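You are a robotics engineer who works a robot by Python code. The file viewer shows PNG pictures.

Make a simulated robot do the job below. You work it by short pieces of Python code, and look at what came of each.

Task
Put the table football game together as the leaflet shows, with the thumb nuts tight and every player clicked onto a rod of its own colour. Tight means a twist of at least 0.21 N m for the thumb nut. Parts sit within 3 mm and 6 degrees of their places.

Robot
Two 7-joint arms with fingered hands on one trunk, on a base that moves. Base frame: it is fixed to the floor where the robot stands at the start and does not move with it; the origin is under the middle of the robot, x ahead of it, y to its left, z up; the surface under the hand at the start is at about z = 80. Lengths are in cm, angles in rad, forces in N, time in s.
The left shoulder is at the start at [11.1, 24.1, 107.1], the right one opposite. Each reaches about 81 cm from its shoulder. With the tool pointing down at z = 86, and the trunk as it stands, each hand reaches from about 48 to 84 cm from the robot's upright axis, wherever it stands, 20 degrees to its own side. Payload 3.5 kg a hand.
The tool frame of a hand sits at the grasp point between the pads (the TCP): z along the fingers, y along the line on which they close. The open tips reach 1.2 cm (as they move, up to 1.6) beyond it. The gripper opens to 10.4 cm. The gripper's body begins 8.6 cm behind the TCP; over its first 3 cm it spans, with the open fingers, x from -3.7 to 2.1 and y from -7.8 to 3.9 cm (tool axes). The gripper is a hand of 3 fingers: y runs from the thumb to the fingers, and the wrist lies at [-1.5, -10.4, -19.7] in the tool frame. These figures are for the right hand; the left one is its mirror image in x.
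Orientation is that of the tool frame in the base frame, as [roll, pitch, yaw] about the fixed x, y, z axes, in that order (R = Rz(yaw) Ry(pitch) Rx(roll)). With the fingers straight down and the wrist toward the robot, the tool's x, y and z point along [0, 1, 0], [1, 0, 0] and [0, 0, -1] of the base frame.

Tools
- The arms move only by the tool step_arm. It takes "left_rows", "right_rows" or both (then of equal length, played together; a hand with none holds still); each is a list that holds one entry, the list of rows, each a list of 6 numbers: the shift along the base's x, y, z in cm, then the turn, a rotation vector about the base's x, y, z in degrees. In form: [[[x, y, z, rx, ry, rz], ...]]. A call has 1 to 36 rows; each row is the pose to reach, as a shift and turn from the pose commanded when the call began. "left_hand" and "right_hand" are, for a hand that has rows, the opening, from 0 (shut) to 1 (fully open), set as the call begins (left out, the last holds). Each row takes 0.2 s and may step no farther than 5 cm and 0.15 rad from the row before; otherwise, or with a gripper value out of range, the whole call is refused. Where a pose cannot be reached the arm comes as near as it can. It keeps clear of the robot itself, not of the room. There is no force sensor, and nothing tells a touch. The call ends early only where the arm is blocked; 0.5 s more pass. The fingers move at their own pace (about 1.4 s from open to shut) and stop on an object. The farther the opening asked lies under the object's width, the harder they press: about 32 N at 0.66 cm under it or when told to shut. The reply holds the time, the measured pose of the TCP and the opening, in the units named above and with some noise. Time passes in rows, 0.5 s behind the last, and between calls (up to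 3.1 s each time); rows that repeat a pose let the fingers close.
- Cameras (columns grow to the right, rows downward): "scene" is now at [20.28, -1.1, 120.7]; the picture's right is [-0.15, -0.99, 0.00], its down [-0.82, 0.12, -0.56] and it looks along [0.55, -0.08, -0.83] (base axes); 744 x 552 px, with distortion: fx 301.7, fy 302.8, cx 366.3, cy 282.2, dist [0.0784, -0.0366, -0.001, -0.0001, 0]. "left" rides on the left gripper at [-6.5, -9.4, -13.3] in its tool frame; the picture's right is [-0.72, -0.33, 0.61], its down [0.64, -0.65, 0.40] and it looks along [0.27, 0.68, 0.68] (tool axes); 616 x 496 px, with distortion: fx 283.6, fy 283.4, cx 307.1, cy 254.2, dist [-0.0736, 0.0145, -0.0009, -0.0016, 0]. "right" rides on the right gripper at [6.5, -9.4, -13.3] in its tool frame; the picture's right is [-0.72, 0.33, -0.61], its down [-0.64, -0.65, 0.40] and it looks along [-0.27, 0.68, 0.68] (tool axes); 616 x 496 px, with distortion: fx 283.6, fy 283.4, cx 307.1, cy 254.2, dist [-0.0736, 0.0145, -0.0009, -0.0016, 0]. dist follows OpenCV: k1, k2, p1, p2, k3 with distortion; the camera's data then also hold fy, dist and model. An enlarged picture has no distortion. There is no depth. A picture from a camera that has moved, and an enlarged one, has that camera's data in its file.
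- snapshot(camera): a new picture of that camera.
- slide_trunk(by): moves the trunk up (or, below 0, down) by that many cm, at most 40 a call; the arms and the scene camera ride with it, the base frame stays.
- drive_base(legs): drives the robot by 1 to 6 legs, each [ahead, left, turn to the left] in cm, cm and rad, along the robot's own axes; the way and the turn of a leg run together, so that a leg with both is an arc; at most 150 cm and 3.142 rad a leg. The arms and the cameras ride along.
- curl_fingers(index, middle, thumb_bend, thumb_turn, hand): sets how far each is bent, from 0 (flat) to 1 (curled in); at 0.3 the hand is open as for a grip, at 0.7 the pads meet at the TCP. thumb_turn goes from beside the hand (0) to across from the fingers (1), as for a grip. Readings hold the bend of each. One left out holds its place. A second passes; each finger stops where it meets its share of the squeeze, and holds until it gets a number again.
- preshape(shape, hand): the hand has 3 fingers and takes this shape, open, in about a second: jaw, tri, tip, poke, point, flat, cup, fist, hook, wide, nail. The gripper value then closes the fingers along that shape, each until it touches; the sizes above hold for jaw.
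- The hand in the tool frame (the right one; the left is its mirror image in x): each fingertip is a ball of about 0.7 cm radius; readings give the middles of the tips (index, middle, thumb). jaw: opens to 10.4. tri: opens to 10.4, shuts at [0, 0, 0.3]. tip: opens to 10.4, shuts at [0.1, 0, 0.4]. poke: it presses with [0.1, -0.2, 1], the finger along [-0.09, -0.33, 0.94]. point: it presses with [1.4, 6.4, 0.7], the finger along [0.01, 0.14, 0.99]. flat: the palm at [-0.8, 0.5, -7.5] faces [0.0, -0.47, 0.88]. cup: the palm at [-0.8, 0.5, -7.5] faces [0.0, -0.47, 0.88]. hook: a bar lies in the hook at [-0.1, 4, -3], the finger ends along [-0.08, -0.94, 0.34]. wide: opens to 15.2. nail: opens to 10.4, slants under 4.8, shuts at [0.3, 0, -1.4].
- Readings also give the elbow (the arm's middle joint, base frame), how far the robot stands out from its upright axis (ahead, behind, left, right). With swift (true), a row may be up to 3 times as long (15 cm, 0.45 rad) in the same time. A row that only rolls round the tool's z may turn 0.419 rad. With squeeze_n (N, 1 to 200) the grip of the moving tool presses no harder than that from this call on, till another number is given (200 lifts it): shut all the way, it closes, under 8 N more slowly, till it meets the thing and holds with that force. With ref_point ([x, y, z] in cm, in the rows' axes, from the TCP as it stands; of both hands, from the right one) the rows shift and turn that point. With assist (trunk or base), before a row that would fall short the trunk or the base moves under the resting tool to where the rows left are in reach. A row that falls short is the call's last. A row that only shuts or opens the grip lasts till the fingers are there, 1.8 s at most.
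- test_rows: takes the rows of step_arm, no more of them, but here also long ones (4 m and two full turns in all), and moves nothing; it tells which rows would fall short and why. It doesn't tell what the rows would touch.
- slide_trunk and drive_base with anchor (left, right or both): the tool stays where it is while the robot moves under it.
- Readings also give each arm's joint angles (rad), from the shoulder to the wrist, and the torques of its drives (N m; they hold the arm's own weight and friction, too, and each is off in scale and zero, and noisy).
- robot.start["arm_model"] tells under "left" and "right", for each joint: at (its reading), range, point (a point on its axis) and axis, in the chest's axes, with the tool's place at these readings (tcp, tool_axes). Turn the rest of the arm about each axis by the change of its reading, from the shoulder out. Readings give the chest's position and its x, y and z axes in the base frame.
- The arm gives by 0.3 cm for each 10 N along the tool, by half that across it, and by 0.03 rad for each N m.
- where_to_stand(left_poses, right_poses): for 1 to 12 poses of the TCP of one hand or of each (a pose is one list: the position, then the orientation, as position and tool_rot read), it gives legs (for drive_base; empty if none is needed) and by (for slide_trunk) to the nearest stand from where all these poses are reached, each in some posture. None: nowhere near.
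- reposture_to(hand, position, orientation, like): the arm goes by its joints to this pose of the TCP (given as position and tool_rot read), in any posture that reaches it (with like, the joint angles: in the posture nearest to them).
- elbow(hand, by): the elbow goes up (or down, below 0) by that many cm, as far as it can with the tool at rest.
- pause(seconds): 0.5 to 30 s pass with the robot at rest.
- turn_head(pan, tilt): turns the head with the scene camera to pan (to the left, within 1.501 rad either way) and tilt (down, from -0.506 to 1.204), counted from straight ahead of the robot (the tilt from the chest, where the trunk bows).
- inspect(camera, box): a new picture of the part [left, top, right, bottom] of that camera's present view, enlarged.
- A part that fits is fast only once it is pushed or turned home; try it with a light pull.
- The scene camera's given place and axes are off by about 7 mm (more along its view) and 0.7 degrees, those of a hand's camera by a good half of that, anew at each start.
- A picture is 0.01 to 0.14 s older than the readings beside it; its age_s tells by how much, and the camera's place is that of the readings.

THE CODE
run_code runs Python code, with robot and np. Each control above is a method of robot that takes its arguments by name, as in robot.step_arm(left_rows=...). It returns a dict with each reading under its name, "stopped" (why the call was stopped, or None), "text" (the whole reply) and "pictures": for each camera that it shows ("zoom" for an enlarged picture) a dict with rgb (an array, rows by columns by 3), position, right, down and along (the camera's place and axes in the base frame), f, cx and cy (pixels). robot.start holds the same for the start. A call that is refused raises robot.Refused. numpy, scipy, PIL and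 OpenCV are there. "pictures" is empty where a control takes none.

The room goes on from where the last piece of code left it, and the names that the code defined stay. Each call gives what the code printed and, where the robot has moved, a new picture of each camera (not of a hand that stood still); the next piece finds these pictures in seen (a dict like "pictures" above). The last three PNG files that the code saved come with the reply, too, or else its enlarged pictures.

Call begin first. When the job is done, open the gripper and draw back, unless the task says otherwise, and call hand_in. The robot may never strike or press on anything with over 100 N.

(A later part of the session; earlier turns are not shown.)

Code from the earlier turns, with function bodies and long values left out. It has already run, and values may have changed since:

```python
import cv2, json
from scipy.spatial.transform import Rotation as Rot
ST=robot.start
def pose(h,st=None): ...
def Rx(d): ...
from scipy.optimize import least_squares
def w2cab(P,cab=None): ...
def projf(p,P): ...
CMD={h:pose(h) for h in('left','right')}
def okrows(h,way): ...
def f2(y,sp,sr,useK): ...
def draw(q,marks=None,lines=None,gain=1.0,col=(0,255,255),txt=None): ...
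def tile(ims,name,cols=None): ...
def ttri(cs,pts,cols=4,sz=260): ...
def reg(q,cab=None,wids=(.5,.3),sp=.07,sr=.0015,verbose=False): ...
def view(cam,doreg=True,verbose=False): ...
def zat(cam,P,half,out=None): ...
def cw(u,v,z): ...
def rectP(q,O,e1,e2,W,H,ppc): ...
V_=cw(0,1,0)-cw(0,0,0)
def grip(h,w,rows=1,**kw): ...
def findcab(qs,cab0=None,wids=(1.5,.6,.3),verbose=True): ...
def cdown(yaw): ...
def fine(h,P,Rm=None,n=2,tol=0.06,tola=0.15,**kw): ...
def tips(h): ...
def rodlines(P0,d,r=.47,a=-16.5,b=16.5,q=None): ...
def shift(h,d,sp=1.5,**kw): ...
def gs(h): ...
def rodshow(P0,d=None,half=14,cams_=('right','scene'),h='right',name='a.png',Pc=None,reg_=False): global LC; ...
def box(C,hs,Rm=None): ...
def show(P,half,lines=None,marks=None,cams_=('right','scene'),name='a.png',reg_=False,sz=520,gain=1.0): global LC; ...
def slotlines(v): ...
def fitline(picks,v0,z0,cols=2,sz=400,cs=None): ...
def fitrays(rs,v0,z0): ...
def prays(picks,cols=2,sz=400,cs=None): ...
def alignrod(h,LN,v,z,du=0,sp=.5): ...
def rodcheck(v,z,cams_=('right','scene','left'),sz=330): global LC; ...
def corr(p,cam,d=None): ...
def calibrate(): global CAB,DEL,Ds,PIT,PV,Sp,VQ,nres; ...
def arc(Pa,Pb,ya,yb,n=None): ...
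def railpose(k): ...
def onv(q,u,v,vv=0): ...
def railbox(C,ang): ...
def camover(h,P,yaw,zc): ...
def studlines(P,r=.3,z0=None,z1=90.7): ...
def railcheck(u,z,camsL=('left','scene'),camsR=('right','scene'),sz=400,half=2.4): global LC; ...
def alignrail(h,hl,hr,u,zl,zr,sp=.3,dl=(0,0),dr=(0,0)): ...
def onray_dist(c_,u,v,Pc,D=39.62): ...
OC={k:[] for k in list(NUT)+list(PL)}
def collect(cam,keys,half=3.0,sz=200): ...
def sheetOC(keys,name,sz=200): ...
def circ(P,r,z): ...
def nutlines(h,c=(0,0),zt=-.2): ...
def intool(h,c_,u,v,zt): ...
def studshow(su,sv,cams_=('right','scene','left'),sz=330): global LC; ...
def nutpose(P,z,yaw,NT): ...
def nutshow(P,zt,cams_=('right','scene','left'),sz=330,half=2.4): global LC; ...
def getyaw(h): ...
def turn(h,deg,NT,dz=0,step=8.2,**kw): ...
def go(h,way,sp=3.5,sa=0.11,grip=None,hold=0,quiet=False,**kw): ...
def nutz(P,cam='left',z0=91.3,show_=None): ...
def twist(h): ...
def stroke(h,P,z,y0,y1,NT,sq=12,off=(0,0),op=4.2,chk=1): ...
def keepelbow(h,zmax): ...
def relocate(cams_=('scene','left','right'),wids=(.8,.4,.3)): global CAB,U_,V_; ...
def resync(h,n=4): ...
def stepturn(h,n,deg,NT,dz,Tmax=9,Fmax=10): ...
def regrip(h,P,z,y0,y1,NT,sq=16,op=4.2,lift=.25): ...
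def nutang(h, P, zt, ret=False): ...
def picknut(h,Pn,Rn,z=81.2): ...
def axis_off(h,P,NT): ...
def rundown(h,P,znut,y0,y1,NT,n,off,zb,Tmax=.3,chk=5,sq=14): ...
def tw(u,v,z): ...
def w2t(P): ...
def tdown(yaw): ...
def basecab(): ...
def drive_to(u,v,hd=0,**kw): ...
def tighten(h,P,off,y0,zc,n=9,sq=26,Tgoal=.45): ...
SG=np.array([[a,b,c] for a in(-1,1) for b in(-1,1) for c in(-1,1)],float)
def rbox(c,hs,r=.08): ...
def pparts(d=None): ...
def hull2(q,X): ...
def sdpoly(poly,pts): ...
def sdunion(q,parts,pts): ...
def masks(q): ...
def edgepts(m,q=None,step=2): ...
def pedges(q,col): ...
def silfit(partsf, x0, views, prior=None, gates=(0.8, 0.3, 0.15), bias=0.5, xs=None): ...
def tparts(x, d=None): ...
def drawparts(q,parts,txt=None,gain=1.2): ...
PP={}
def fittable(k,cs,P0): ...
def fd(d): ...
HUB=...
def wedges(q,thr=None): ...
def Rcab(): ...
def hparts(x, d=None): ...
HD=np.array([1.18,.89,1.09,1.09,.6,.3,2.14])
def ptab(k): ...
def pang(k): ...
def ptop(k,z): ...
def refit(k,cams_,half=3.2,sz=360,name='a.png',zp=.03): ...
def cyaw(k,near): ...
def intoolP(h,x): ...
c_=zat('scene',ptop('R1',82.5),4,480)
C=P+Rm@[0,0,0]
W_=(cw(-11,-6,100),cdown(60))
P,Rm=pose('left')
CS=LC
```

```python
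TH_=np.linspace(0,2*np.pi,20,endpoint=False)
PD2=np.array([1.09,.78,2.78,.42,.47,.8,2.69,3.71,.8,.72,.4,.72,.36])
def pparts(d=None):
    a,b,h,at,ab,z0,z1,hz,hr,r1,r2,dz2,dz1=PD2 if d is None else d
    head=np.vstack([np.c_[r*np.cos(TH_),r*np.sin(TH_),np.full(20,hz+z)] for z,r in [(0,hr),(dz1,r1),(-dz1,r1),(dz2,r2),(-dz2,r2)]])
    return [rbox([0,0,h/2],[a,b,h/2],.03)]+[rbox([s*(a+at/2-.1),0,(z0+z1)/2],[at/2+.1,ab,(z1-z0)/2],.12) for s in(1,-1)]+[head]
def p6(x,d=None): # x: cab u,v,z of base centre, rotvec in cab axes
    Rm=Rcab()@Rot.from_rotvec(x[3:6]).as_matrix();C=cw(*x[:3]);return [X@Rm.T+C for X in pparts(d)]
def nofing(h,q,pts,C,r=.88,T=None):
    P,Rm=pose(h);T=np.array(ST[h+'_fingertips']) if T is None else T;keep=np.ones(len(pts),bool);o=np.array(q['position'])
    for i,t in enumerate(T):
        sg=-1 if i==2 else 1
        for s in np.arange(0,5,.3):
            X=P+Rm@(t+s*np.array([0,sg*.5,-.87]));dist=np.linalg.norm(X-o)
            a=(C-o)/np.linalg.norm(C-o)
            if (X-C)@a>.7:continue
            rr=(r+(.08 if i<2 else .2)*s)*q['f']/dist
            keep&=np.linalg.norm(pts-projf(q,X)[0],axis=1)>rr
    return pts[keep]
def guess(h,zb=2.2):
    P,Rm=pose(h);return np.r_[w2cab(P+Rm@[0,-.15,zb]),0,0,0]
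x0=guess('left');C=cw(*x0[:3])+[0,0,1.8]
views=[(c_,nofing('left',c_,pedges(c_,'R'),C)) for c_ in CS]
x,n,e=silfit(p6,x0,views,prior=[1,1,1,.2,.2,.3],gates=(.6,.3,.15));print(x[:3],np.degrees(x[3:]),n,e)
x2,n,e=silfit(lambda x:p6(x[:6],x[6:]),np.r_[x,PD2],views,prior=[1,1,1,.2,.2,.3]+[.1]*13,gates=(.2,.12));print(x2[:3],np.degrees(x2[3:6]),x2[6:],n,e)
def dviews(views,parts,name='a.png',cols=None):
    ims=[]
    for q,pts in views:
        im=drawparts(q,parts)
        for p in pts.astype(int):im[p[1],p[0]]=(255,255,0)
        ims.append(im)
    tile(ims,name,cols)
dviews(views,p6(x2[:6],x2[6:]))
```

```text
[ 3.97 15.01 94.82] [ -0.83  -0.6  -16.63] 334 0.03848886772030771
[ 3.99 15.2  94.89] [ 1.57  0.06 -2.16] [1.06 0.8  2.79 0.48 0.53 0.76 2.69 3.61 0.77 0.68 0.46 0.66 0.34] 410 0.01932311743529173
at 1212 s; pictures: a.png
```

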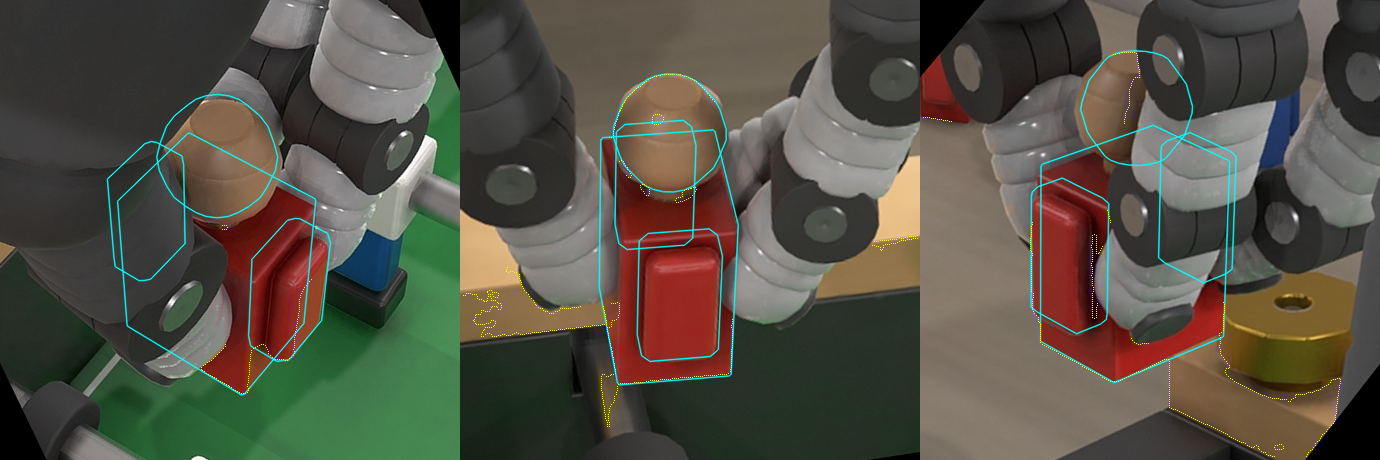

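```python
from scipy.spatial import ConvexHull
from scipy.ndimage import map_coordinates
def fspheres(h,r=.72):
    P,Rm=pose(h);T=np.array(ST[h+'_fingertips']);S=[]
    for i,t in enumerate(T):
        sg=-1 if i==2 else 1
        for s in np.arange(0,6,.3):S.append(np.r_[P+Rm@(t+s*np.array([0,sg*.52,-.855])),r+(.05 if i<2 else .13)*s])
    return np.array(S)
def hitconv(o,X,eq,eps=.03):
    # does segment o->X cross convex shrunk by eps
    d=X-o;A=eq[:,:3];b=eq[:,3]+eps;num=-(A@o+b);den=d@A.T
    with np.errstate(divide='ignore',invalid='ignore'):t=num/den
    t0=np.where(den<0,t,-np.inf).max(1);t1=np.where(den>0,t,np.inf).min(1)
    return (t0<t1)&(t0<1)
def hitsph(o,X,S):
    d=X-o;L_=np.linalg.norm(d,axis=1);d=d/L_[:,None];v=S[:,:3]-o;t=d@v.T;dd=(v**2).sum(1)-t**2
    return ((dd<S[:,3]**2)&(t-np.sqrt(np.maximum(S[:,3]**2-dd,0))<L_[:,None])).any(1)
def esamples(q,parts,inner=(),occ=(),S=None,ds=.08):
    # returns list of (part idx, i, j, t) samples; inner: indices of parts that are rbox with sharp edges
    o=np.array(q['position']);eqs=[ConvexHull(X).equations for X in list(parts)+list(occ)];out=[]
    for k,X in enumerate(parts):
        uv=projf(q,X);hv=ConvexHull(uv).vertices;E=[(a,b) for a,b in zip(hv,np.roll(hv,-1))]
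        for a,b in E:
            L_=np.linalg.norm(X[a]-X[b])
            if L_<.12:continue
            n=max(1,int(L_/ds));t=(np.arange(n)+.5)/n;Y=X[a]+t[:,None]*(X[b]-X[a]);vis=np.ones(n,bool)
            for m,eq in enumerate(eqs):
                if m!=k:vis&=~hitconv(o,Y,eq,-.02)
            if S is not None:vis&=~hitsph(o,Y,S)
            out+=[(k,a,b,tt) for tt in t[vis]]
    return out
def efind(q,parts,sm,w,minG=7):
    if not sm:return None
    offs=np.r_[0,np.cumsum([len(X) for X in parts])];A=np.vstack(parts);sm=np.array(sm);ia=(offs[sm[:,0].astype(int)]+sm[:,1]).astype(int);ib=(offs[sm[:,0].astype(int)]+sm[:,2]).astype(int);t=sm[:,3:4]
    ua,ub=projf(q,A[ia]),projf(q,A[ib]);p=projf(q,A[ia]*(1-t)+A[ib]*t);tg=ub-ua;tg/=np.linalg.norm(tg,axis=1)[:,None]+1e-9;nr=np.c_[tg[:,1],-tg[:,0]]
    ppc=q['f']/np.linalg.norm(A.mean(0)-q['position']);W=max(3,int(w*ppc));s=np.arange(-W-2,W+2.1,.5)
    if 'blur' not in q:q['blur']=np.sqrt(cv2.GaussianBlur(q['rgb'].astype(np.float32),(0,0),max(.8,ppc*.018))/255)*255
    G=p[:,None,None,:]+s[None,:,None,None]*nr[:,None,None,:]+(np.array([-2,-1,0,1,2])*ppc*.025)[None,None,:,None]*tg[:,None,None,:]
    im=q['blur'];V=np.stack([map_coordinates(im[...,c],[G[...,1],G[...,0]],order=1,mode='nearest').mean(2) for c in range(3)],-1)
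    D=V[:,4:]-V[:,:-4];s=s[2:-2];g=np.sqrt((D**2).sum(-1)*.35+((D-D.mean(-1,keepdims=True))**2).sum(-1)*2)*ppc/70
    pk=(g[:,1:-1]>=g[:,:-2])&(g[:,1:-1]>=g[:,2:]);sc=np.where(pk,np.minimum(g[:,1:-1],60)*np.exp(-.5*(s[1:-1]/(W*.7))**2),0);j=sc.argmax(1)+1;i=np.arange(len(p))
    H_,W_=im.shape[:2];ok=(sc.max(1)>0)&(g[i,j]>minG)&(p[:,0]>3)&(p[:,1]>3)&(p[:,0]<W_-4)&(p[:,1]<H_-4)
    e=p+s[j][:,None]*nr
    return dict(q=q,ia=ia[ok],ib=ib[ok],t=t[ok],e=e[ok],nr=nr[ok],ppc=ppc,n0=len(p))
def eres(F,A): return ((projf(F['q'],A[F['ia']]*(1-F['t'])+A[F['ib']]*F['t'])-F['e'])*F['nr']).sum(1)/F['ppc']
def efit(partsf,x0,qs,prior,S=None,occ=(),ws=(.4,.3,.2,.12,.08),xp=None,camoff=None):
    x=np.array(x0,float);xp=x.copy() if xp is None else np.array(xp);nx=len(x)
    for w in ws:
        parts=partsf(x);Fs=[efind(q,parts,esamples(q,parts,occ=occ,S=S),w) for q in qs];Fs=[F for F in Fs if F is not None and len(F['e'])>3]
        def f(x):
            A=np.vstack(partsf(x));r=np.concatenate([eres(F,A) for F in Fs]);c=max(w/4,.025)
            return np.r_[np.sign(r)*c*np.sqrt(np.log1p((r/c)**2))/.05,(x-xp)/np.array(prior)]
        s_=least_squares(f,x,max_nfev=12,x_scale=np.minimum(prior,.3));x=s_.x
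    A=np.vstack(partsf(x));r=np.concatenate([eres(F,A) for F in Fs]);k=np.abs(r)<.04
    return x,dict(n=int(k.sum()),n0=sum(F['n0'] for F in Fs),rms=float(np.sqrt((r[k]**2).mean())),Fs=Fs,sd=np.sqrt(np.diag(np.linalg.inv(s_.jac.T@s_.jac))))
def dfit(qs,parts,info=None,S=None,occ=(),name='a.png',cols=None,gain=1.15):
    ims=[]
    for q in qs:
        im=draw(q,gain=gain);sm=esamples(q,parts,occ=occ,S=S,ds=.06)
        if sm:
            for p in projf(q,np.array([parts[k][a]*(1-t)+parts[k][b]*t for k,a,b,t in sm])):
                cv2.circle(im,(int(round(p[0]*16)),int(round(p[1]*16))),14,(0,255,255),-1,cv2.LINE_AA,4)
        ims.append(im)
    if name:tile(ims,name,cols)
    return ims
S=fspheres('left')
import time;t0=time.time()
xa,inf=efit(p6,np.r_[3.99,15.2,94.89,0,0,0],CS,[1,1,1,.2,.2,.3],S=S);print(xa[:3],np.degrees(xa[3:]),inf['n'],inf['n0'],inf['rms'],time.time()-t0)
xb,inf=efit(lambda x:p6(x[:6],x[6:]),np.r_[xa,PD2],CS,[1,1,1,.2,.2,.3]+[.1]*13,S=S,ws=(.2,.15,.1,.08));print(xb[:3],np.degrees(xb[3:6]),xb[6:],inf['n'],inf['n0'],inf['rms'],inf['sd'])
dfit(CS,p6(xb[:6],xb[6:]),S=S);
```

```text
[ 4.02 15.21 94.89] [ 1.43 -2.75 -0.57] 377 526 0.019965662987589377 0.8514184951782227
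[ 4.   15.2  94.92] [ 1.39 -1.39 -1.25] [1.07 0.8  2.67 0.45 0.49 0.73 2.56 3.56 0.78 0.7  0.44 0.74 0.39] 438 521 0.013325532380305859 [0.02 0.01 0.01 0.   0.01 0.01 0.01 0.01 0.02 0.01 0.01 0.02 0.03 0.02 0.01 0.02 0.05 0.06 0.04]
at 1212 s; pictures: a.png
```

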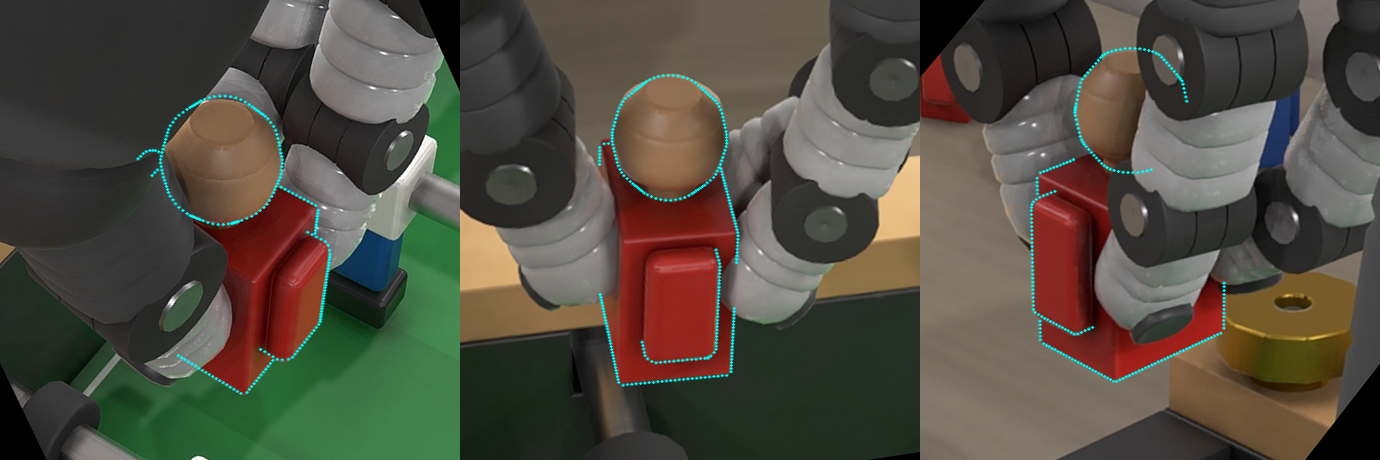

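```python
PD2=xb[6:].copy()
res_=[]
view('scene');view('right');view('left')
for k in ['R2','R3','R4','B1','B2']:
    cs=[c_ for c_ in OC[k] if c_ is not None]
    for c_ in cs:
        ppc=c_['f']/np.linalg.norm(ptop(k,82)-c_['position'])
        x,inf=efit(lambda x:tparts(x[:4],x[4:]),np.r_[PP[k],PD2],[c_],[1,1,.05,.3]+[.06]*13,ws=(.4,.3,.2,.12,.08))
        if inf['n']>.75*inf['n0']:res_.append(x[4:])
        print(k,'ppc %.0f dist %.0f'%(ppc,np.linalg.norm(ptop(k,82)-c_['position'])),inf['n'],inf['n0'],x[4:])
print(np.median(res_,0))
```

```text
R2 ppc 34 dist 44 104 211 [1.1  0.73 2.67 0.57 0.76 0.64 2.57 3.57 0.76 0.66 0.48 0.77 0.37]
R2 ppc 34 dist 45 101 235 [1.05 0.79 2.65 0.46 0.46 0.72 2.57 3.6  0.79 0.71 0.5  0.79 0.39]
R2 ppc 34 dist 48 205 231 [1.08 0.78 2.7  0.59 0.56 0.6  2.53 3.57 0.8  0.71 0.44 0.73 0.39]
R2 ppc 34 dist 87 170 229 [1.11 0.76 2.68 0.61 0.77 0.52 2.57 3.6  0.77 0.72 0.45 0.75 0.39]
R3 ppc 34 dist 42 4 250 [1.07 0.8  2.67 0.45 0.49 0.73 2.56 3.56 0.78 0.7  0.44 0.74 0.39]
R3 ppc 34 dist 39 223 240 [1.09 0.79 2.67 0.45 0.47 0.73 2.56 3.56 0.8  0.72 0.45 0.75 0.4 ]
R3 ppc 34 dist 49 54 239 [1.03 0.73 2.68 0.49 0.45 0.67 2.57 3.55 0.99 0.68 0.41 0.71 0.37]
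R3 ppc 34 dist 85 239 248 [1.09 0.8  2.67 0.44 0.48 0.73 2.56 3.56 0.8  0.71 0.42 0.72 0.4 ]
R4 ppc 34 dist 36 188 237 [1.1  0.79 2.67 0.44 0.47 0.73 2.56 3.57 0.81 0.72 0.44 0.74 0.4 ]
R4 ppc 34 dist 36 192 207 [1.08 0.79 2.69 0.46 0.65 0.74 2.56 3.56 0.8  0.71 0.44 0.74 0.4 ]
R4 ppc 34 dist 44 160 240 [1.09 0.8  2.67 0.45 0.47 0.72 2.56 3.56 0.8  0.71 0.47 0.77 0.39]
R4 ppc 34 dist 78 240 249 [1.1  0.8  2.67 0.44 0.48 0.73 2.56 3.56 0.8  0.72 0.43 0.73 0.39]
B1 ppc 34 dist 45 211 229 [1.08 0.79 2.7  0.55 0.51 0.63 2.53 3.58 0.8  0.71 0.45 0.74 0.4 ]
B1 ppc 34 dist 51 159 228 [1.08 0.76 2.68 0.62 0.75 0.54 2.57 3.55 0.76 0.72 0.44 0.75 0.38]
B1 ppc 34 dist 46 226 245 [1.09 0.79 2.69 0.44 0.48 0.73 2.57 3.56 0.8  0.71 0.45 0.74 0.4 ]
B1 ppc 34 dist 86 214 252 [1.1  0.79 2.68 0.45 0.47 0.7  2.57 3.57 0.8  0.71 0.43 0.72 0.4 ]
B2 ppc 34 dist 41 256 258 [1.09 0.8  2.68 0.44 0.48 0.72 2.57 3.55 0.81 0.71 0.45 0.75 0.41]
B2 ppc 34 dist 47 202 224 [1.09 0.79 2.7  0.48 0.46 0.69 2.56 3.56 0.8  0.71 0.44 0.73 0.39]
B2 ppc 34 dist 42 247 251 [1.09 0.8  2.68 0.45 0.48 0.72 2.57 3.56 0.8  0.72 0.45 0.75 0.39]
B2 ppc 34 dist 81 239 247 [1.1  0.81 2.67 0.44 0.48 0.73 2.55 3.56 0.8  0.72 0.44 0.73 0.39]
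[1.09 0.79 2.68 0.45 0.48 0.73 2.56 3.56 0.8  0.71 0.44 0.74 0.4 ]
at 1212 s; pictures: none, as the robot has not moved
```

```python
PD2=np.array([1.09,.795,2.68,.445,.48,.73,2.56,3.56,.8,.71,.44,.74,.40])
HX={k:np.r_[v,87.3,0.] for k,v in HUB.items()};HX['r1'][3]=HX['r2'][3]=np.radians(-6.5)
INH={}
def rodocc(x): return [np.array([cw(x[0]+s,x[1]+.42*np.cos(t),x[2]+.42*np.sin(t)) for s in(-8,8) for t in TH_])]
def x2T(x): return cw(*x[:3]),Rcab()@Rot.from_rotvec(x[3:6]).as_matrix()
def T2x(C,Rm): return np.r_[w2cab(C),Rot.from_matrix(Rcab().T@Rm).as_rotvec()]
def setinh(h,x):
    C,Ro=x2T(x);P,Rm=CMD[h];INH[h]=(Rm.T@(C-P),Rm.T@Ro)
def predinh(h):
    P,Rm=CMD[h];return T2x(P+Rm@INH[h][0],Rm@INH[h][1])
def hubT(k,gap=0):
    x=HX[k];Rm=Rcab()@Rx(np.degrees(x[3]));return cw(*x[:3])+Rm[:,2]*(HD[2]+gap),Rm
def target(h,k,gap,dR=None):
    C,Ro=hubT(k,gap);Rm=Ro@INH[h][1].T;return C-Rm@INH[h][0],Rm
def meas(h,k,cams_=('left','scene','right'),half=4.4,sz=600,fith=True,ws=(.4,.3,.2,.12,.08),name='a.png',upd_=True,held=True):
    global MS,PX
    x0=predinh(h) if held else T2x(*hubT(k));Cc=(cw(*x0[:3])+cw(*HX[k][:3]))/2+[0,0,1.4];MS=[]
    for cam in cams_:
        view(cam,True);MS.append(zat(cam,Cc,half,sz))
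    S=fspheres(h)
    PX,inf=efit(p6,x0,MS,[1,1,1,.15,.15,.2],S=S,ws=ws)
    inh=dict(n=0,n0=0)
    if fith:HX[k],inh=efit(hparts,HX[k],MS,[1,.3,.2,.2],S=S,occ=p6(PX)+rodocc(HX[k]),ws=ws)
    C,Ro=x2T(PX);Ch,Rh=hubT(k);d=Rh.T@(C-Ch);a=np.degrees(Rot.from_matrix(Rh.T@Ro).as_rotvec())
    print(k,'hub',HX[k][:3],'roll %.1f'%np.degrees(HX[k][3]),'(%d/%d)'%(inh['n'],inh['n0']),'| player rel',d,'ang',a,'(%d/%d)'%(inf['n'],inf['n0']),'dev',(PX-x0)[:3],np.degrees((PX-x0)[3:]))
    if upd_ and held:setinh(h,PX)
    if name:
        ims=dfit(MS,p6(PX)+hparts(HX[k]),S=S,occ=rodocc(HX[k]),name=None);tile([cv2.resize(i,(500,500),interpolation=cv2.INTER_AREA) for i in ims],name)
    return d,a
xa,inf=efit(p6,xb[:6],CS,[1,1,1,.2,.2,.3],S=fspheres('left'));print(xa[:3],np.degrees(xa[3:]),inf['n'],inf['n0'])
setinh('left',xa);print(INH['left'][0])
go('left',target('left','r1',2.0),sp=2)
meas('left','r1')
```

```text
[ 4.   15.21 94.92] [ 1.46 -1.36 -1.09] 445 531
[ 0.03 -0.27  2.09]
left at [ 4.19 15.57 92.38] err [ 0.15  0.27 -0.09] [-0.06 -0.05  0.14] w 0.85
r1 hub [ 4.03 14.93 87.28] roll -5.5 (348/397) | player rel [0.1  0.23 1.93] ang [-0.8   0.46  3.67] (431/520) dev [ 0.15  0.15 -0.11] [0.19 0.64 3.65]
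at 1213 s; pictures: scene, left, a.png
```

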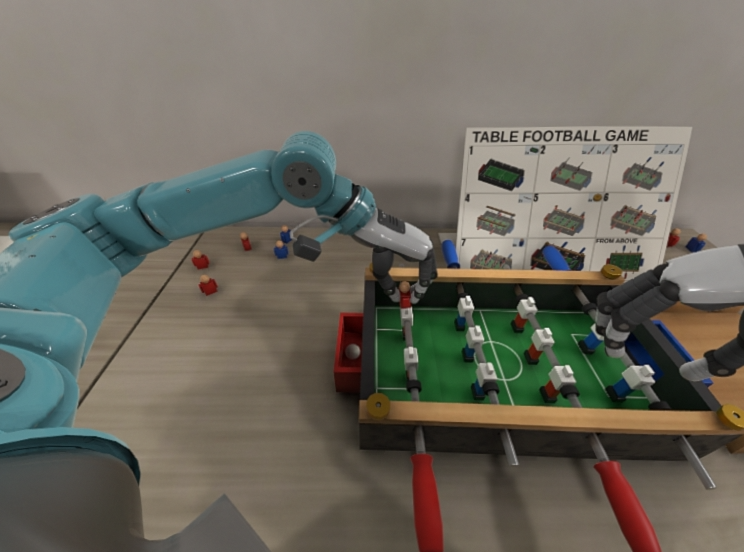

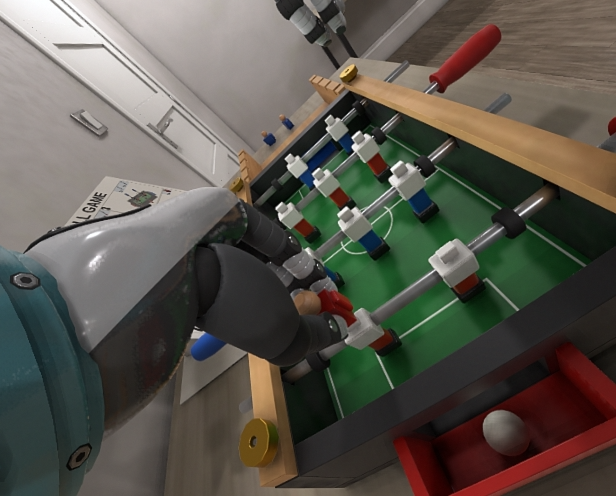

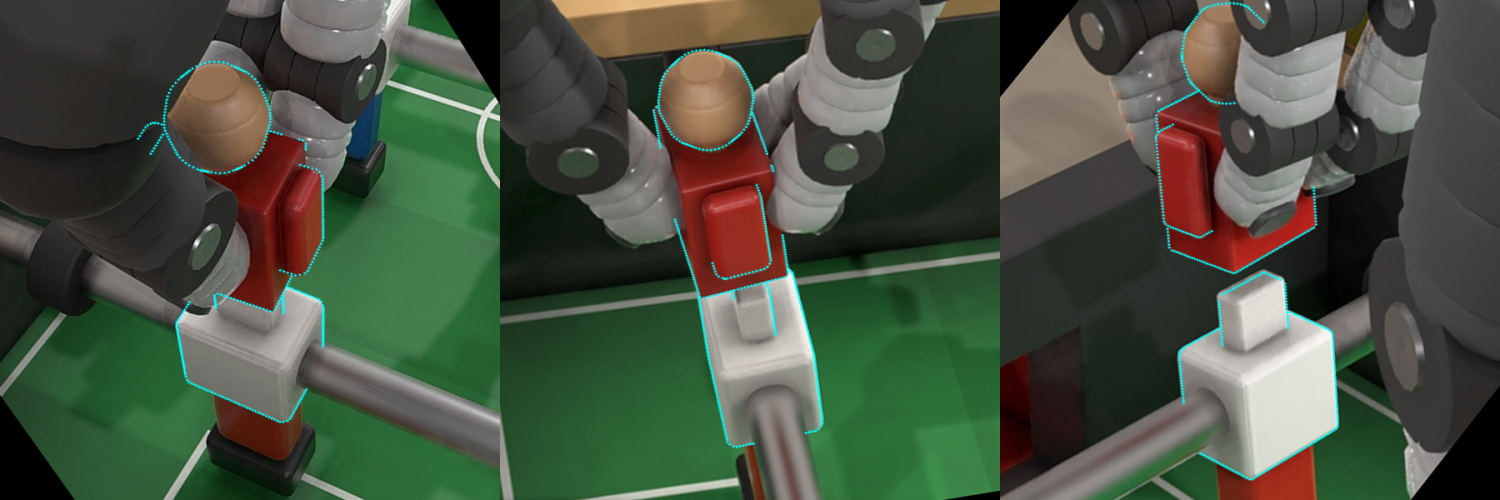

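```python
def esamples(q,parts,inner=(),occ=(),S=None,ds=.08):
    o=np.array(q['position']);eqs=[ConvexHull(X).equations if len(X)!=8 else None for X in list(parts)+list(occ)];out=[]
    for k,X in enumerate(parts):
        uv=projf(q,X);hv=ConvexHull(uv).vertices;E=[(a,b) for a,b in zip(hv,np.roll(hv,-1))];own=k
        if len(X)==8:
            own=0;E=[];Cc=X.mean(0)
            for a in range(8):
                for b in range(a+1,8):
                    same=SG[a]==SG[b]
                    if same.sum()==2:
                        ok=True
                        for ax in np.where(same)[0]:
                            Fc=X[SG[:,ax]==SG[a,ax]].mean(0);nn=Fc-Cc;nn/=np.linalg.norm(nn)
                            ok&=nn@(o-Fc)/np.linalg.norm(o-Fc)>.25
                        if ok:E.append((a,b))
        for a,b in E:
            L_=np.linalg.norm(X[a]-X[b])
            if L_<.12:continue
            n=max(1,int(L_/ds));t=(np.arange(n)+.5)/n;Y=X[a]+t[:,None]*(X[b]-X[a]);vis=np.ones(n,bool)
            for m,eq in enumerate(eqs):
                if m!=own and eq is not None:vis&=~hitconv(o,Y,eq,-.02)
            if S is not None:vis&=~hitsph(o,Y,S)
            out+=[(k,a,b,tt) for tt in t[vis]]
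    return out
def p6i(x):
    Rm=Rcab()@Rot.from_rotvec(x[3:6]).as_matrix();C=cw(*x[:3]);a,b,h=PD2[:3]
    return [X@Rm.T+C for X in PPARTS+[SG*np.array([a-.02,b-.02,h/2-.02])+[0,0,h/2]]]
PPARTS=pparts()
def jfit(qs,xpl,xh,S,ws=(.4,.3,.2,.12,.08),so=.06,pp=(1,1,1,.15,.15,.2),ph=(1,.1,.1,.2)):
    nq=len(qs);x=np.r_[xpl,xh,np.zeros(2*nq)];xp=x.copy();prior=np.r_[pp,ph,[so]*(2*nq)]
    pf=lambda x:p6i(x[:6])+hparts(x[6:10])
    off=lambda x,i:x[10+2*i]*np.array(qs[i]['right'])+x[11+2*i]*np.array(qs[i]['down'])
    for w in ws:
        Fs=[]
        for i,q in enumerate(qs):
            parts=[X+off(x,i) for X in pf(x)];F=efind(q,parts,esamples(q,parts,occ=rodocc(x[6:10]),S=S),w)
            if F is not None and len(F['e'])>3:F['i']=i;Fs.append(F)
        def f(x):
            A=np.vstack(pf(x));r=np.concatenate([eres(F,A+off(x,F['i'])) for F in Fs]);c=max(w/4,.025)
            return np.r_[np.sign(r)*c*np.sqrt(np.log1p((r/c)**2))/.07,(x-xp)/prior]
        s_=least_squares(f,x,max_nfev=10,x_scale=np.minimum(prior,.3));x=s_.x
    A=np.vstack(pf(x));r=np.concatenate([eres(F,A+off(x,F['i'])) for F in Fs]);k=np.abs(r)<.04
    return x,dict(n=int(k.sum()),n0=sum(F['n0'] for F in Fs),parts=[[X+off(x,i) for X in pf(x)] for i in range(nq)])
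def meas(h,k,cams_=('left','scene','right'),half=4.4,sz=600,ws=(.4,.3,.2,.12,.08),name='a.png',upd_=True,held=True,x0=None):
    global MS,PX
    if x0 is None:x0=predinh(h) if held else T2x(*hubT(k))
    Cc=(cw(*x0[:3])+cw(*HX[k][:3]))/2+[0,0,1.4];MS=[]
    for cam in cams_:
        view(cam,True);MS.append(zat(cam,Cc,half,sz))
    S=fspheres(h)
    x,inf=jfit(MS,x0,HX[k],S,ws=ws);PX=x[:6];HX[k]=x[6:10]
    C,Ro=x2T(PX);Ch,Rh=hubT(k);d=Rh.T@(C-Ch);a=np.degrees(Rot.from_matrix(Rh.T@Ro).as_rotvec())
    print(k,'hub',HX[k][:3],'roll %.1f'%np.degrees(HX[k][3]),'| rel',d,'ang',a.round(1),'(%d/%d)'%(inf['n'],inf['n0']),'dev',(PX-x0)[:3],np.degrees((PX-x0)[3:]).round(1),'off %.2f'%np.abs(x[10:]).max())
    if upd_ and held:setinh(h,PX)
    if name:
        ims=[dfit([q],pa,S=S,occ=rodocc(HX[k]),name=None)[0] for q,pa in zip(MS,inf['parts'])];tile([cv2.resize(i,(500,500),interpolation=cv2.INTER_AREA) for i in ims],name)
    return d,a
x,inf=jfit(MS,PX,HX['r1'],fspheres('left'));print(x[:3],np.degrees(x[3:6]),x[6:],inf['n'],inf['n0'])
for i in range(3):meas('left','r1')
```

```text
[ 4.11 15.45 90.29] [-6.22  0.36  3.7 ] [ 4.   14.93 87.32 -0.1  -0.03  0.01 -0.01 -0.01  0.01  0.02] 854 991
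r1 hub [ 4.   14.92 87.32] roll -5.5 | rel [0.11 0.24 1.92] ang [-0.7  0.2  3.7] (855/991) dev [-0.03 -0.    0.02] [ 0.  -0.3  0.1] off 0.03
r1 hub [ 3.99 14.92 87.33] roll -5.6 | rel [0.11 0.23 1.92] ang [-0.7  0.2  3.8] (849/987) dev [-0.    0.    0.01] [ 0. -0.  0.] off 0.04
r1 hub [ 3.99 14.92 87.33] roll -5.6 | rel [0.11 0.23 1.92] ang [-0.7  0.2  3.7] (850/988) dev [-0.   -0.    0.01] [-0.   0.  -0.1] off 0.04
at 1213 s; pictures: a.png
```

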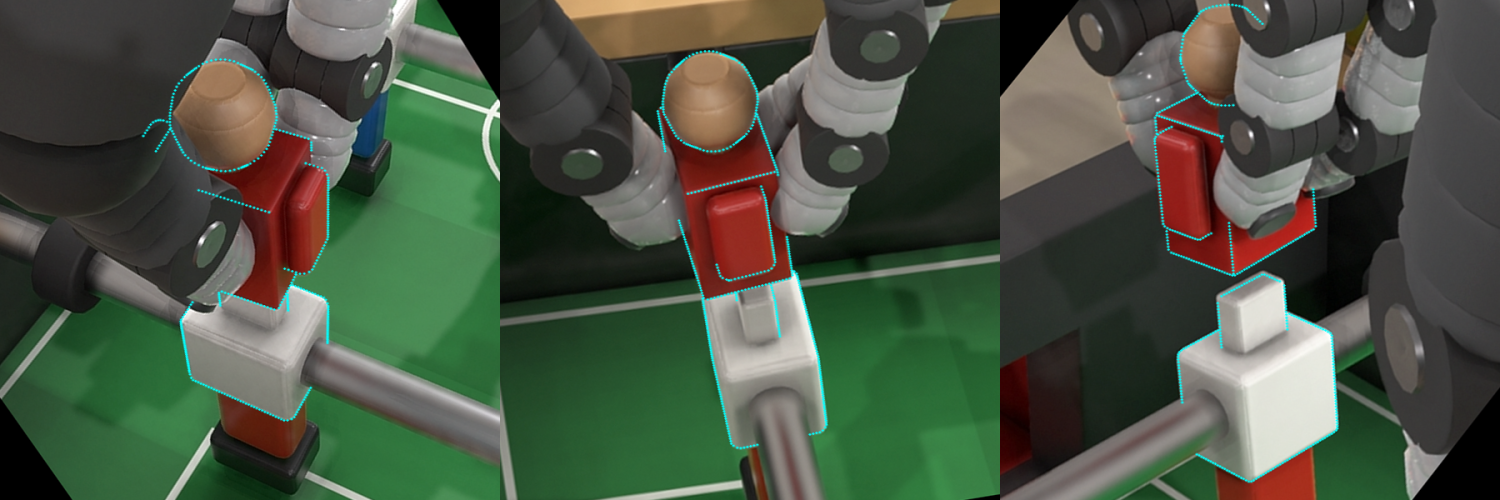

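```python
gs('left')
go('left',target('left','r1',1.4),sp=1);meas('left','r1',name=None)
go('left',target('left','r1',1.3),sp=1);meas('left','r1');gs('left');print(twist('left'))
```

```text
left w 0.85 tips [[-0.78, 1.01, 0.45], [0.99, 0.89, 0.43], [-0.09, -1.46, 0.23]] tq [12.56, 2.86, 4.51, 0.0, 0.34, 0.6, 0.11]
left at [ 3.91 15.08 91.92] err [ 0.04  0.06 -0.06] [-0.06  0.1  -0.05] w 0.86
r1 hub [ 4.01 14.92 87.3 ] roll -5.4 | rel [-0.05 -0.1   1.48] ang [-0.3  0.1 -0.8] (868/979) dev [-0.03 -0.1   0.06] [-0.1  0.1 -0.8] off 0.04
left at [ 4.05 15.23 91.83] err [0.12 0.15 0.04] [ 0.19  0.18 -0.11] w 0.8
r1 hub [ 4.01 14.92 87.3 ] roll -5.4 | rel [-0.03  0.09  1.31] ang [ 0.3  0.1 -0.4] (855/978) dev [-0.03  0.08 -0.  ] [ 0.4  0.1 -0.4] off 0.02
left w 0.8 tips [[-0.75, 1.0, 0.31], [0.99, 0.89, 0.43], [-0.09, -1.46, 0.23]] tq [11.71, 2.99, 4.48, 0.18, 0.22, 0.74, 0.1]
(np.float64(-0.03129177156035914), array([-0.6 ,  2.95, -1.57]))
at 1214 s; pictures: scene, left, a.png
```

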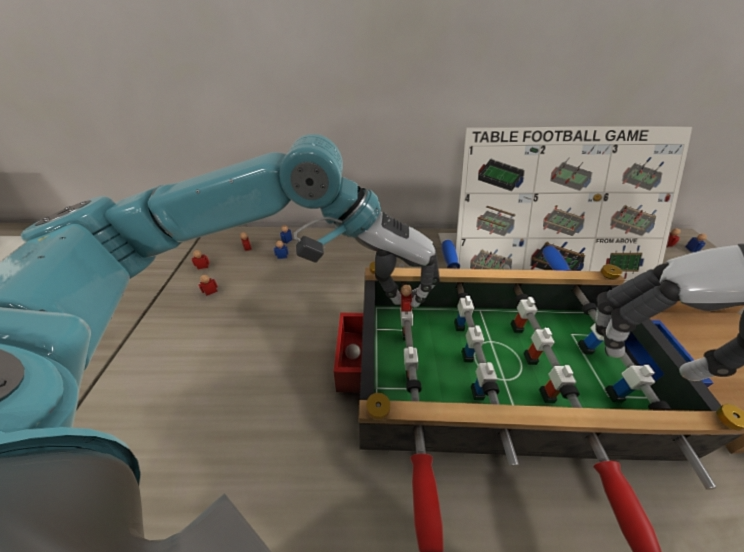

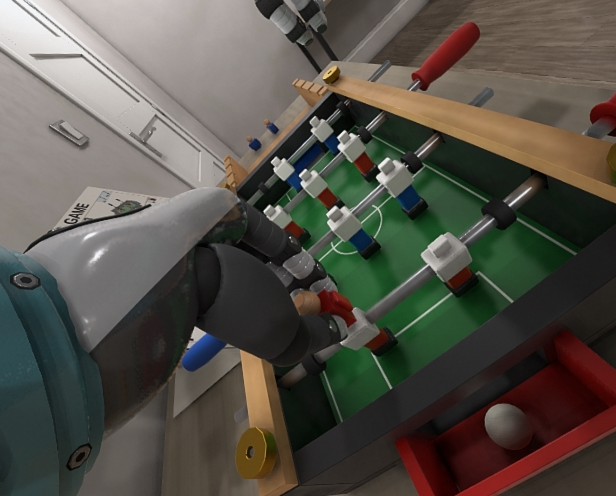

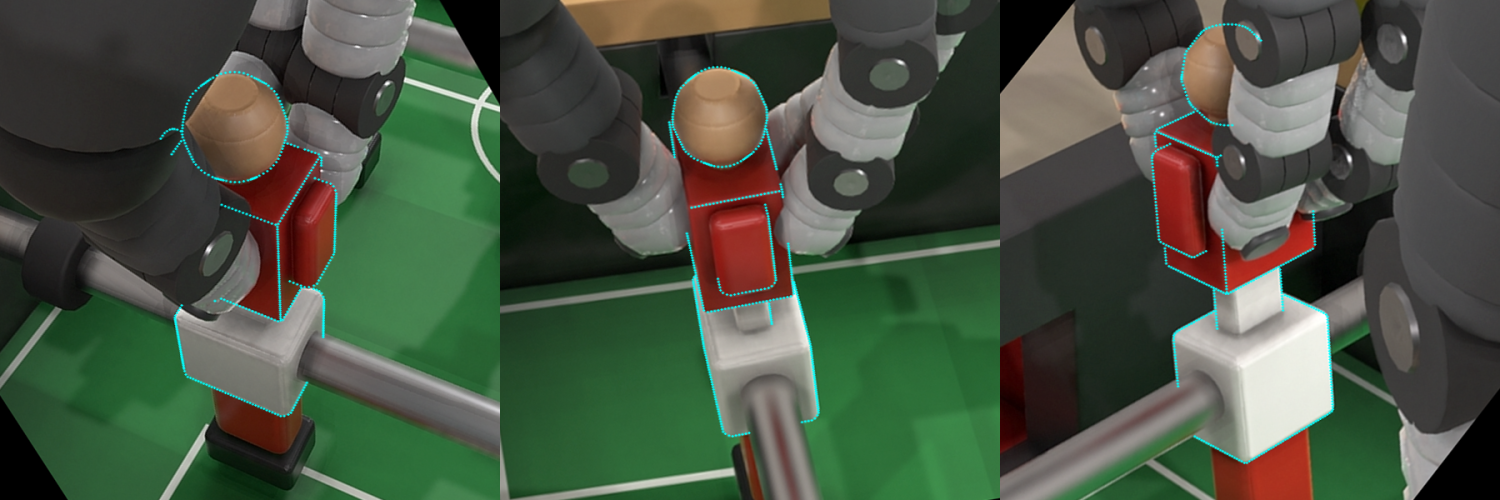

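```python
P,Rm=target('left','r1',.65);P=P+V_*.04
go('left',(P,Rm),sp=.3);meas('left','r1',upd_=False);print(twist('left'));gs('left')
```

```text
left at [ 3.98 15.12 91.36] err [0.02 0.13 0.22] [-0.08 -0.01  0.08] w 0.81
r1 hub [ 4.01 14.92 87.31] roll -4.9 | rel [-0.01  0.01  0.87] ang [-0.7 -0.9 -3.7] (892/1003) dev [-0.01 -0.03  0.23] [-0.2 -1.  -3.6] off 0.02
(np.float64(0.08243810902378086), array([-1.57,  1.28, -0.78]))
left w 0.81 tips [[-0.75, 1.0, 0.31], [0.93, 1.08, 0.34], [-0.07, -1.52, 0.32]] tq [10.74, 2.46, 3.16, -0.33, 0.35, 0.31, 0.01]
at 1215 s; pictures: scene, left, a.png
```

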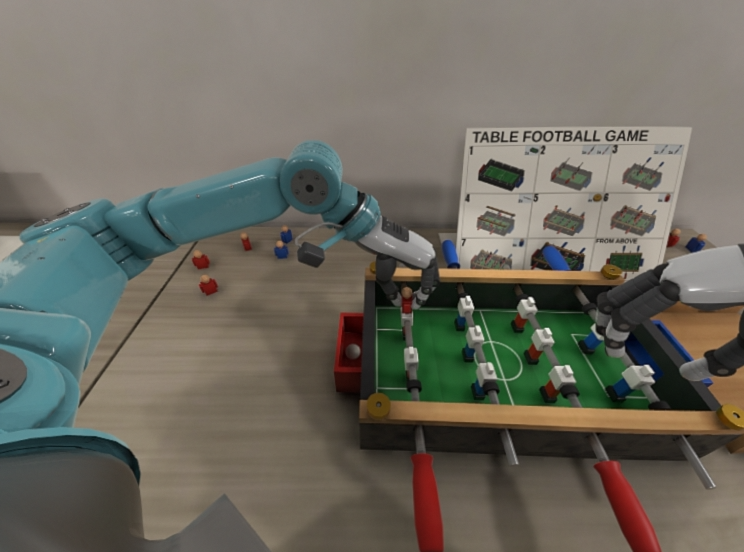

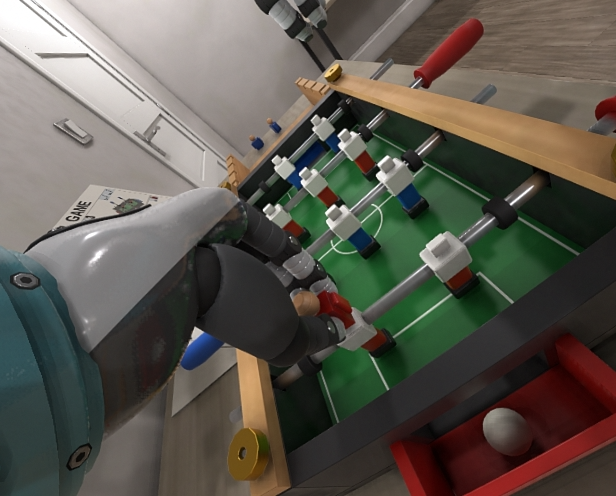

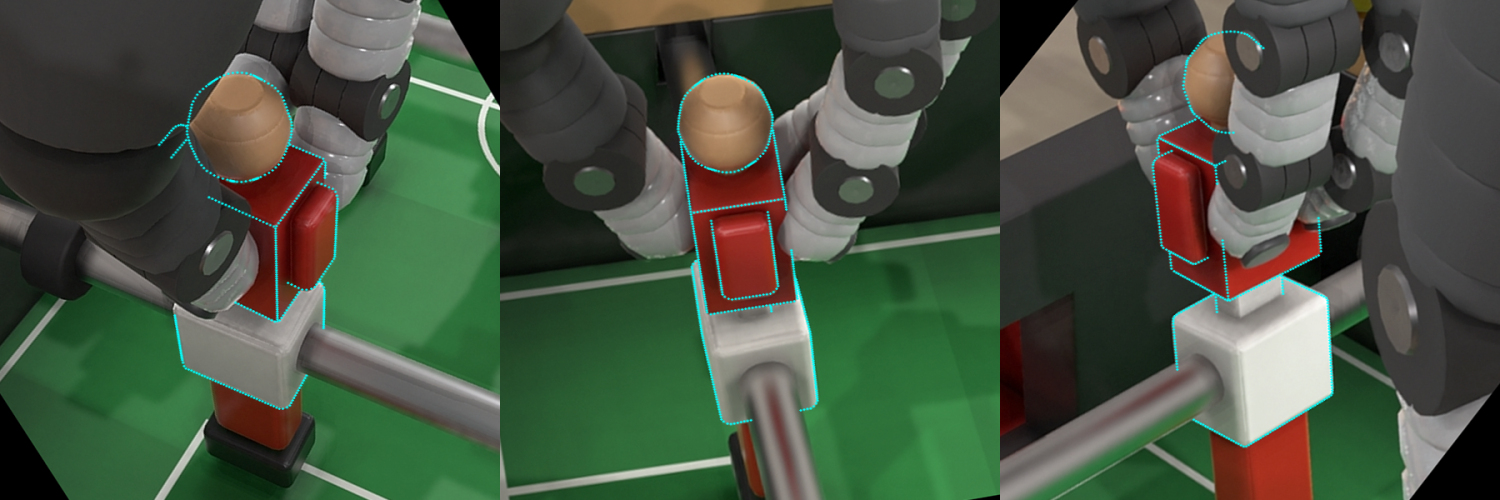

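```python
def nudge(h,k,dz=0,ang=(0,0,0),d=(0,0),sp=.3):
    C,Ro=x2T(PX);Ch,Rh=hubT(k);dR=Rh@Rot.from_rotvec(np.radians(ang)).as_matrix()@Rh.T;P,Rm=CMD[h]
    go(h,(C+dR@(P-C)+Rh@np.array([d[0],d[1],dz]),dR@Rm),sp=sp,quiet=True)
def chk(h,k,name=None):
    d,a=meas(h,k,upd_=False,name=name,x0=PX.copy());P,Rm=pose(h);print('    err',Rcab().T@(P-CMD[h][0]),'tq',ST[h+'_joint torques'],'w',ST[h+'_gripper_width']);return d,a
nudge('left','r1',-.25,ang=(0,.5,3));chk('left','r1')
nudge('left','r1',-.25);chk('left','r1','a.png')
```

```text
r1 hub [ 3.98 14.93 87.29] roll -3.5 | rel [-0.01 -0.01  0.43] ang [-2.3  0.7 -1.6] (815/941) dev [-0.03 -0.09 -0.45] [-0.2  1.7  2. ] off 0.02
    err [ 0.06 -0.01 -0.01] tq [12.31, 2.58, 4.39, -0.16, 0.36, 0.71, 0.02] w 0.8
r1 hub [ 3.99 14.93 87.27] roll -2.8 | rel [-0.   -0.02  0.22] ang [-3.1  1.  -1.5] (790/909) dev [ 0.01 -0.03 -0.22] [-0.1  0.3  0.1] off 0.01
    err [-0.02  0.09  0.  ] tq [11.33, 3.01, 4.19, 0.04, 0.18, 0.75, 0.05] w 0.8
at 1216 s; pictures: scene, left, a.png
```

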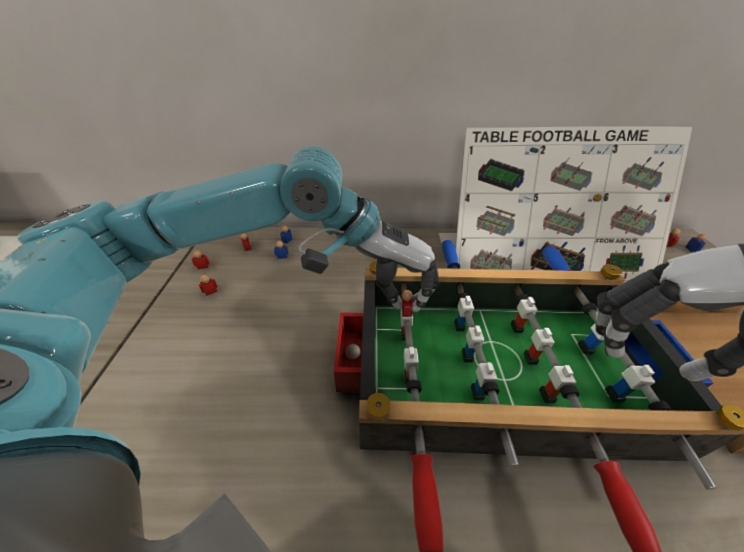

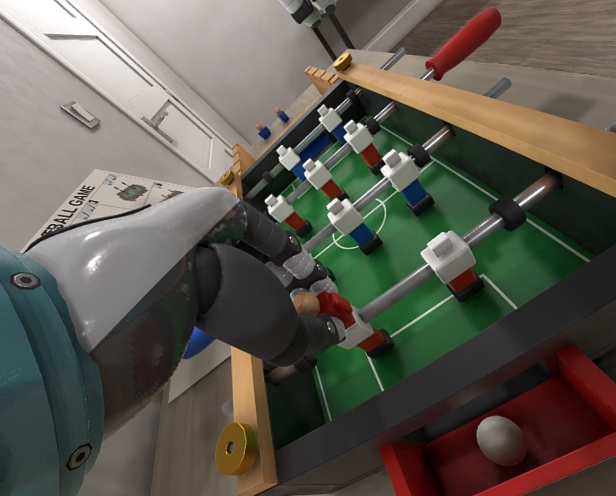

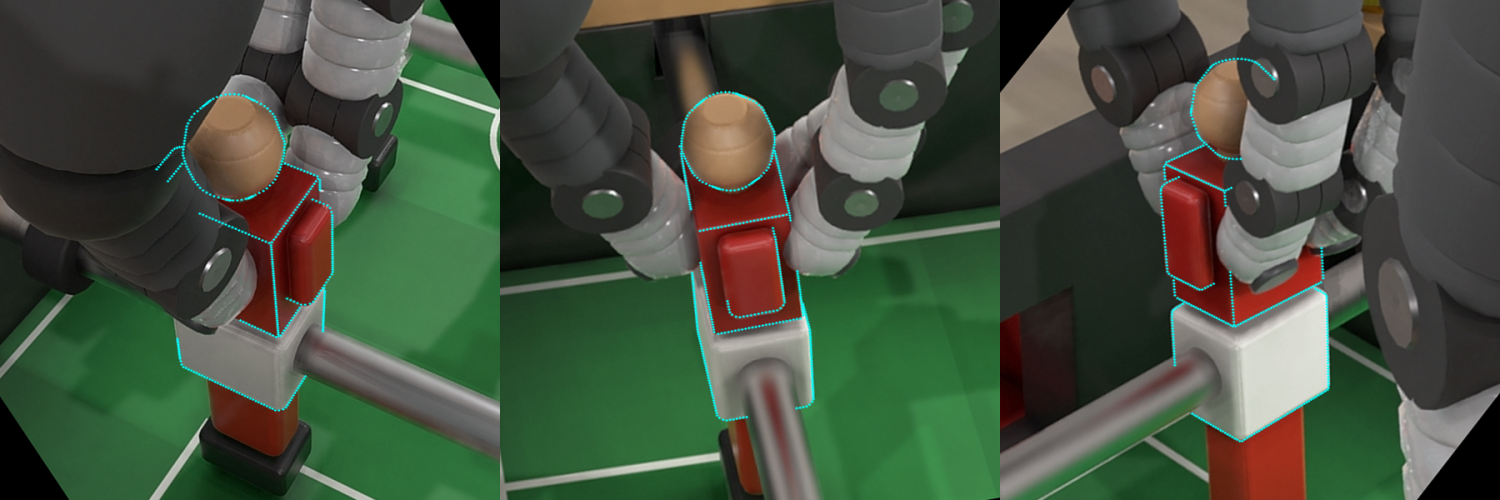

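```python
nudge('left','r1',-.25,ang=(3,-.5,1));chk('left','r1')
nudge('left','r1',-.25);chk('left','r1')
nudge('left','r1',-.25);chk('left','r1','a.png')
```

```text
r1 hub [ 4.02 14.93 87.26] roll -1.9 | rel [0.01 0.03 0.06] ang [-0.8 -0.3 -0.6] (796/924) dev [ 0.05  0.02 -0.18] [ 3.1 -1.3  0.9] off 0.01
    err [0.02 0.04 0.27] tq [11.97, 2.49, 3.69, -0.06, -0.08, 0.37, 0.09] w 0.8
r1 hub [ 4.02 14.93 87.25] roll -1.5 | rel [0.02 0.03 0.05] ang [-0.8 -0.4 -0.5] (778/922) dev [ 0.   -0.01 -0.01] [ 0.5 -0.1  0.1] off 0.01
    err [0.02 0.04 0.49] tq [8.78, 3.0, 2.67, -0.19, 0.06, 0.2, -0.04] w 0.81
r1 hub [ 4.01 14.93 87.26] roll -1.4 | rel [0.02 0.03 0.06] ang [-0.7 -0.4 -0.6] (790/920) dev [-0.01 -0.01  0.01] [ 0.3  0.  -0. ] off 0.01
    err [-0.01 -0.04  0.57] tq [7.24, 2.64, 1.57, -0.44, -0.14, -0.2, -0.02] w 0.85
at 1218 s; pictures: scene, a.png
```

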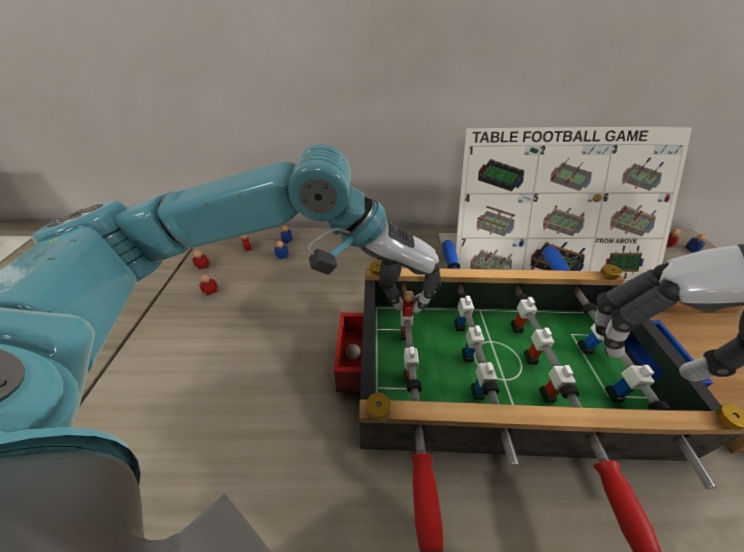

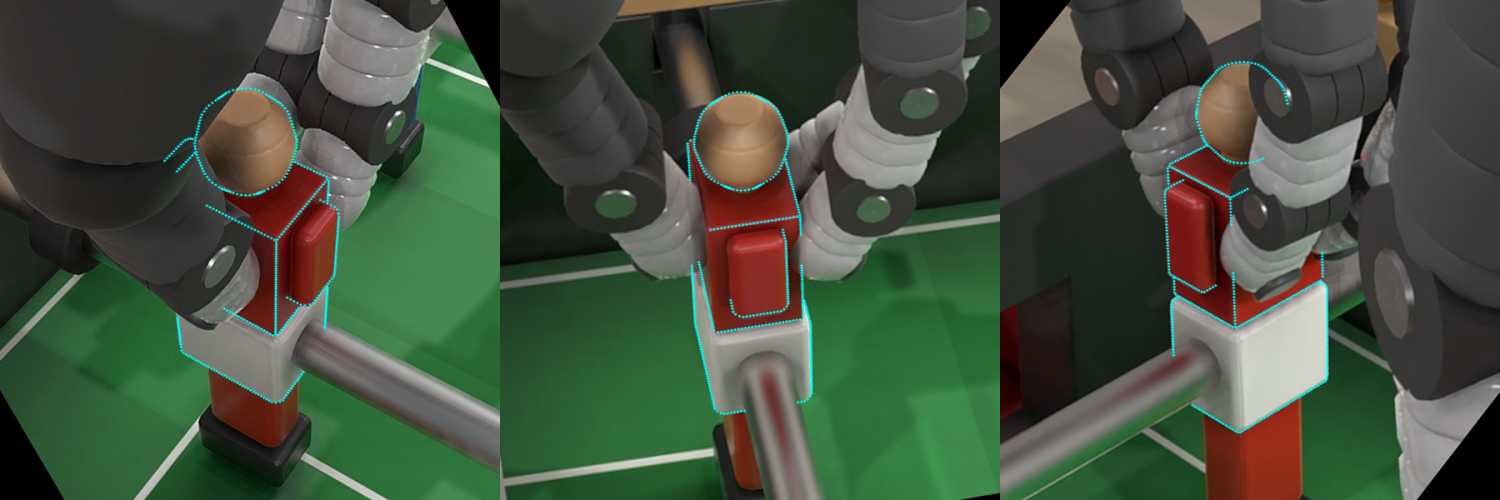

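```python
nudge('left','r1',+.65);chk('left','r1')
nudge('left','r1',+.25);chk('left','r1')
nudge('left','r1',+.2);chk('left','r1','a.png')
```

```text
r1 hub [ 4.01 14.93 87.26] roll -0.8 | rel [0.01 0.02 0.06] ang [-0.7 -0.4 -0.5] (776/913) dev [-0.   -0.01  0.  ] [ 0.6 -0.   0.1] off 0.01
    err [-0.04  0.03 -0.06] tq [12.51, 2.23, 3.93, -0.04, 0.13, 0.69, 0.14] w 0.84
r1 hub [ 4.04 14.93 87.35] roll -0.8 | rel [0.   0.03 0.06] ang [-0.9 -0.7 -0.4] (761/906) dev [0.01 0.   0.1 ] [-0.2 -0.3  0.1] off 0.03
    err [ 0.02  0.01 -0.05] tq [13.72, 2.59, 4.74, 0.11, 0.23, 0.85, 0.12] w 0.84
r1 hub [ 4.09 14.93 87.51] roll -1.0 | rel [-0.01  0.03  0.07] ang [-0.9 -1.3 -0.4] (743/909) dev [0.03 0.01 0.17] [-0.3 -0.6  0.1] off 0.04
    err [ 0.07  0.1  -0.11] tq [13.19, 2.48, 4.8, 0.02, 0.14, 0.96, 0.11] w 0.81
at 1220 s; pictures: scene, left, a.png
```

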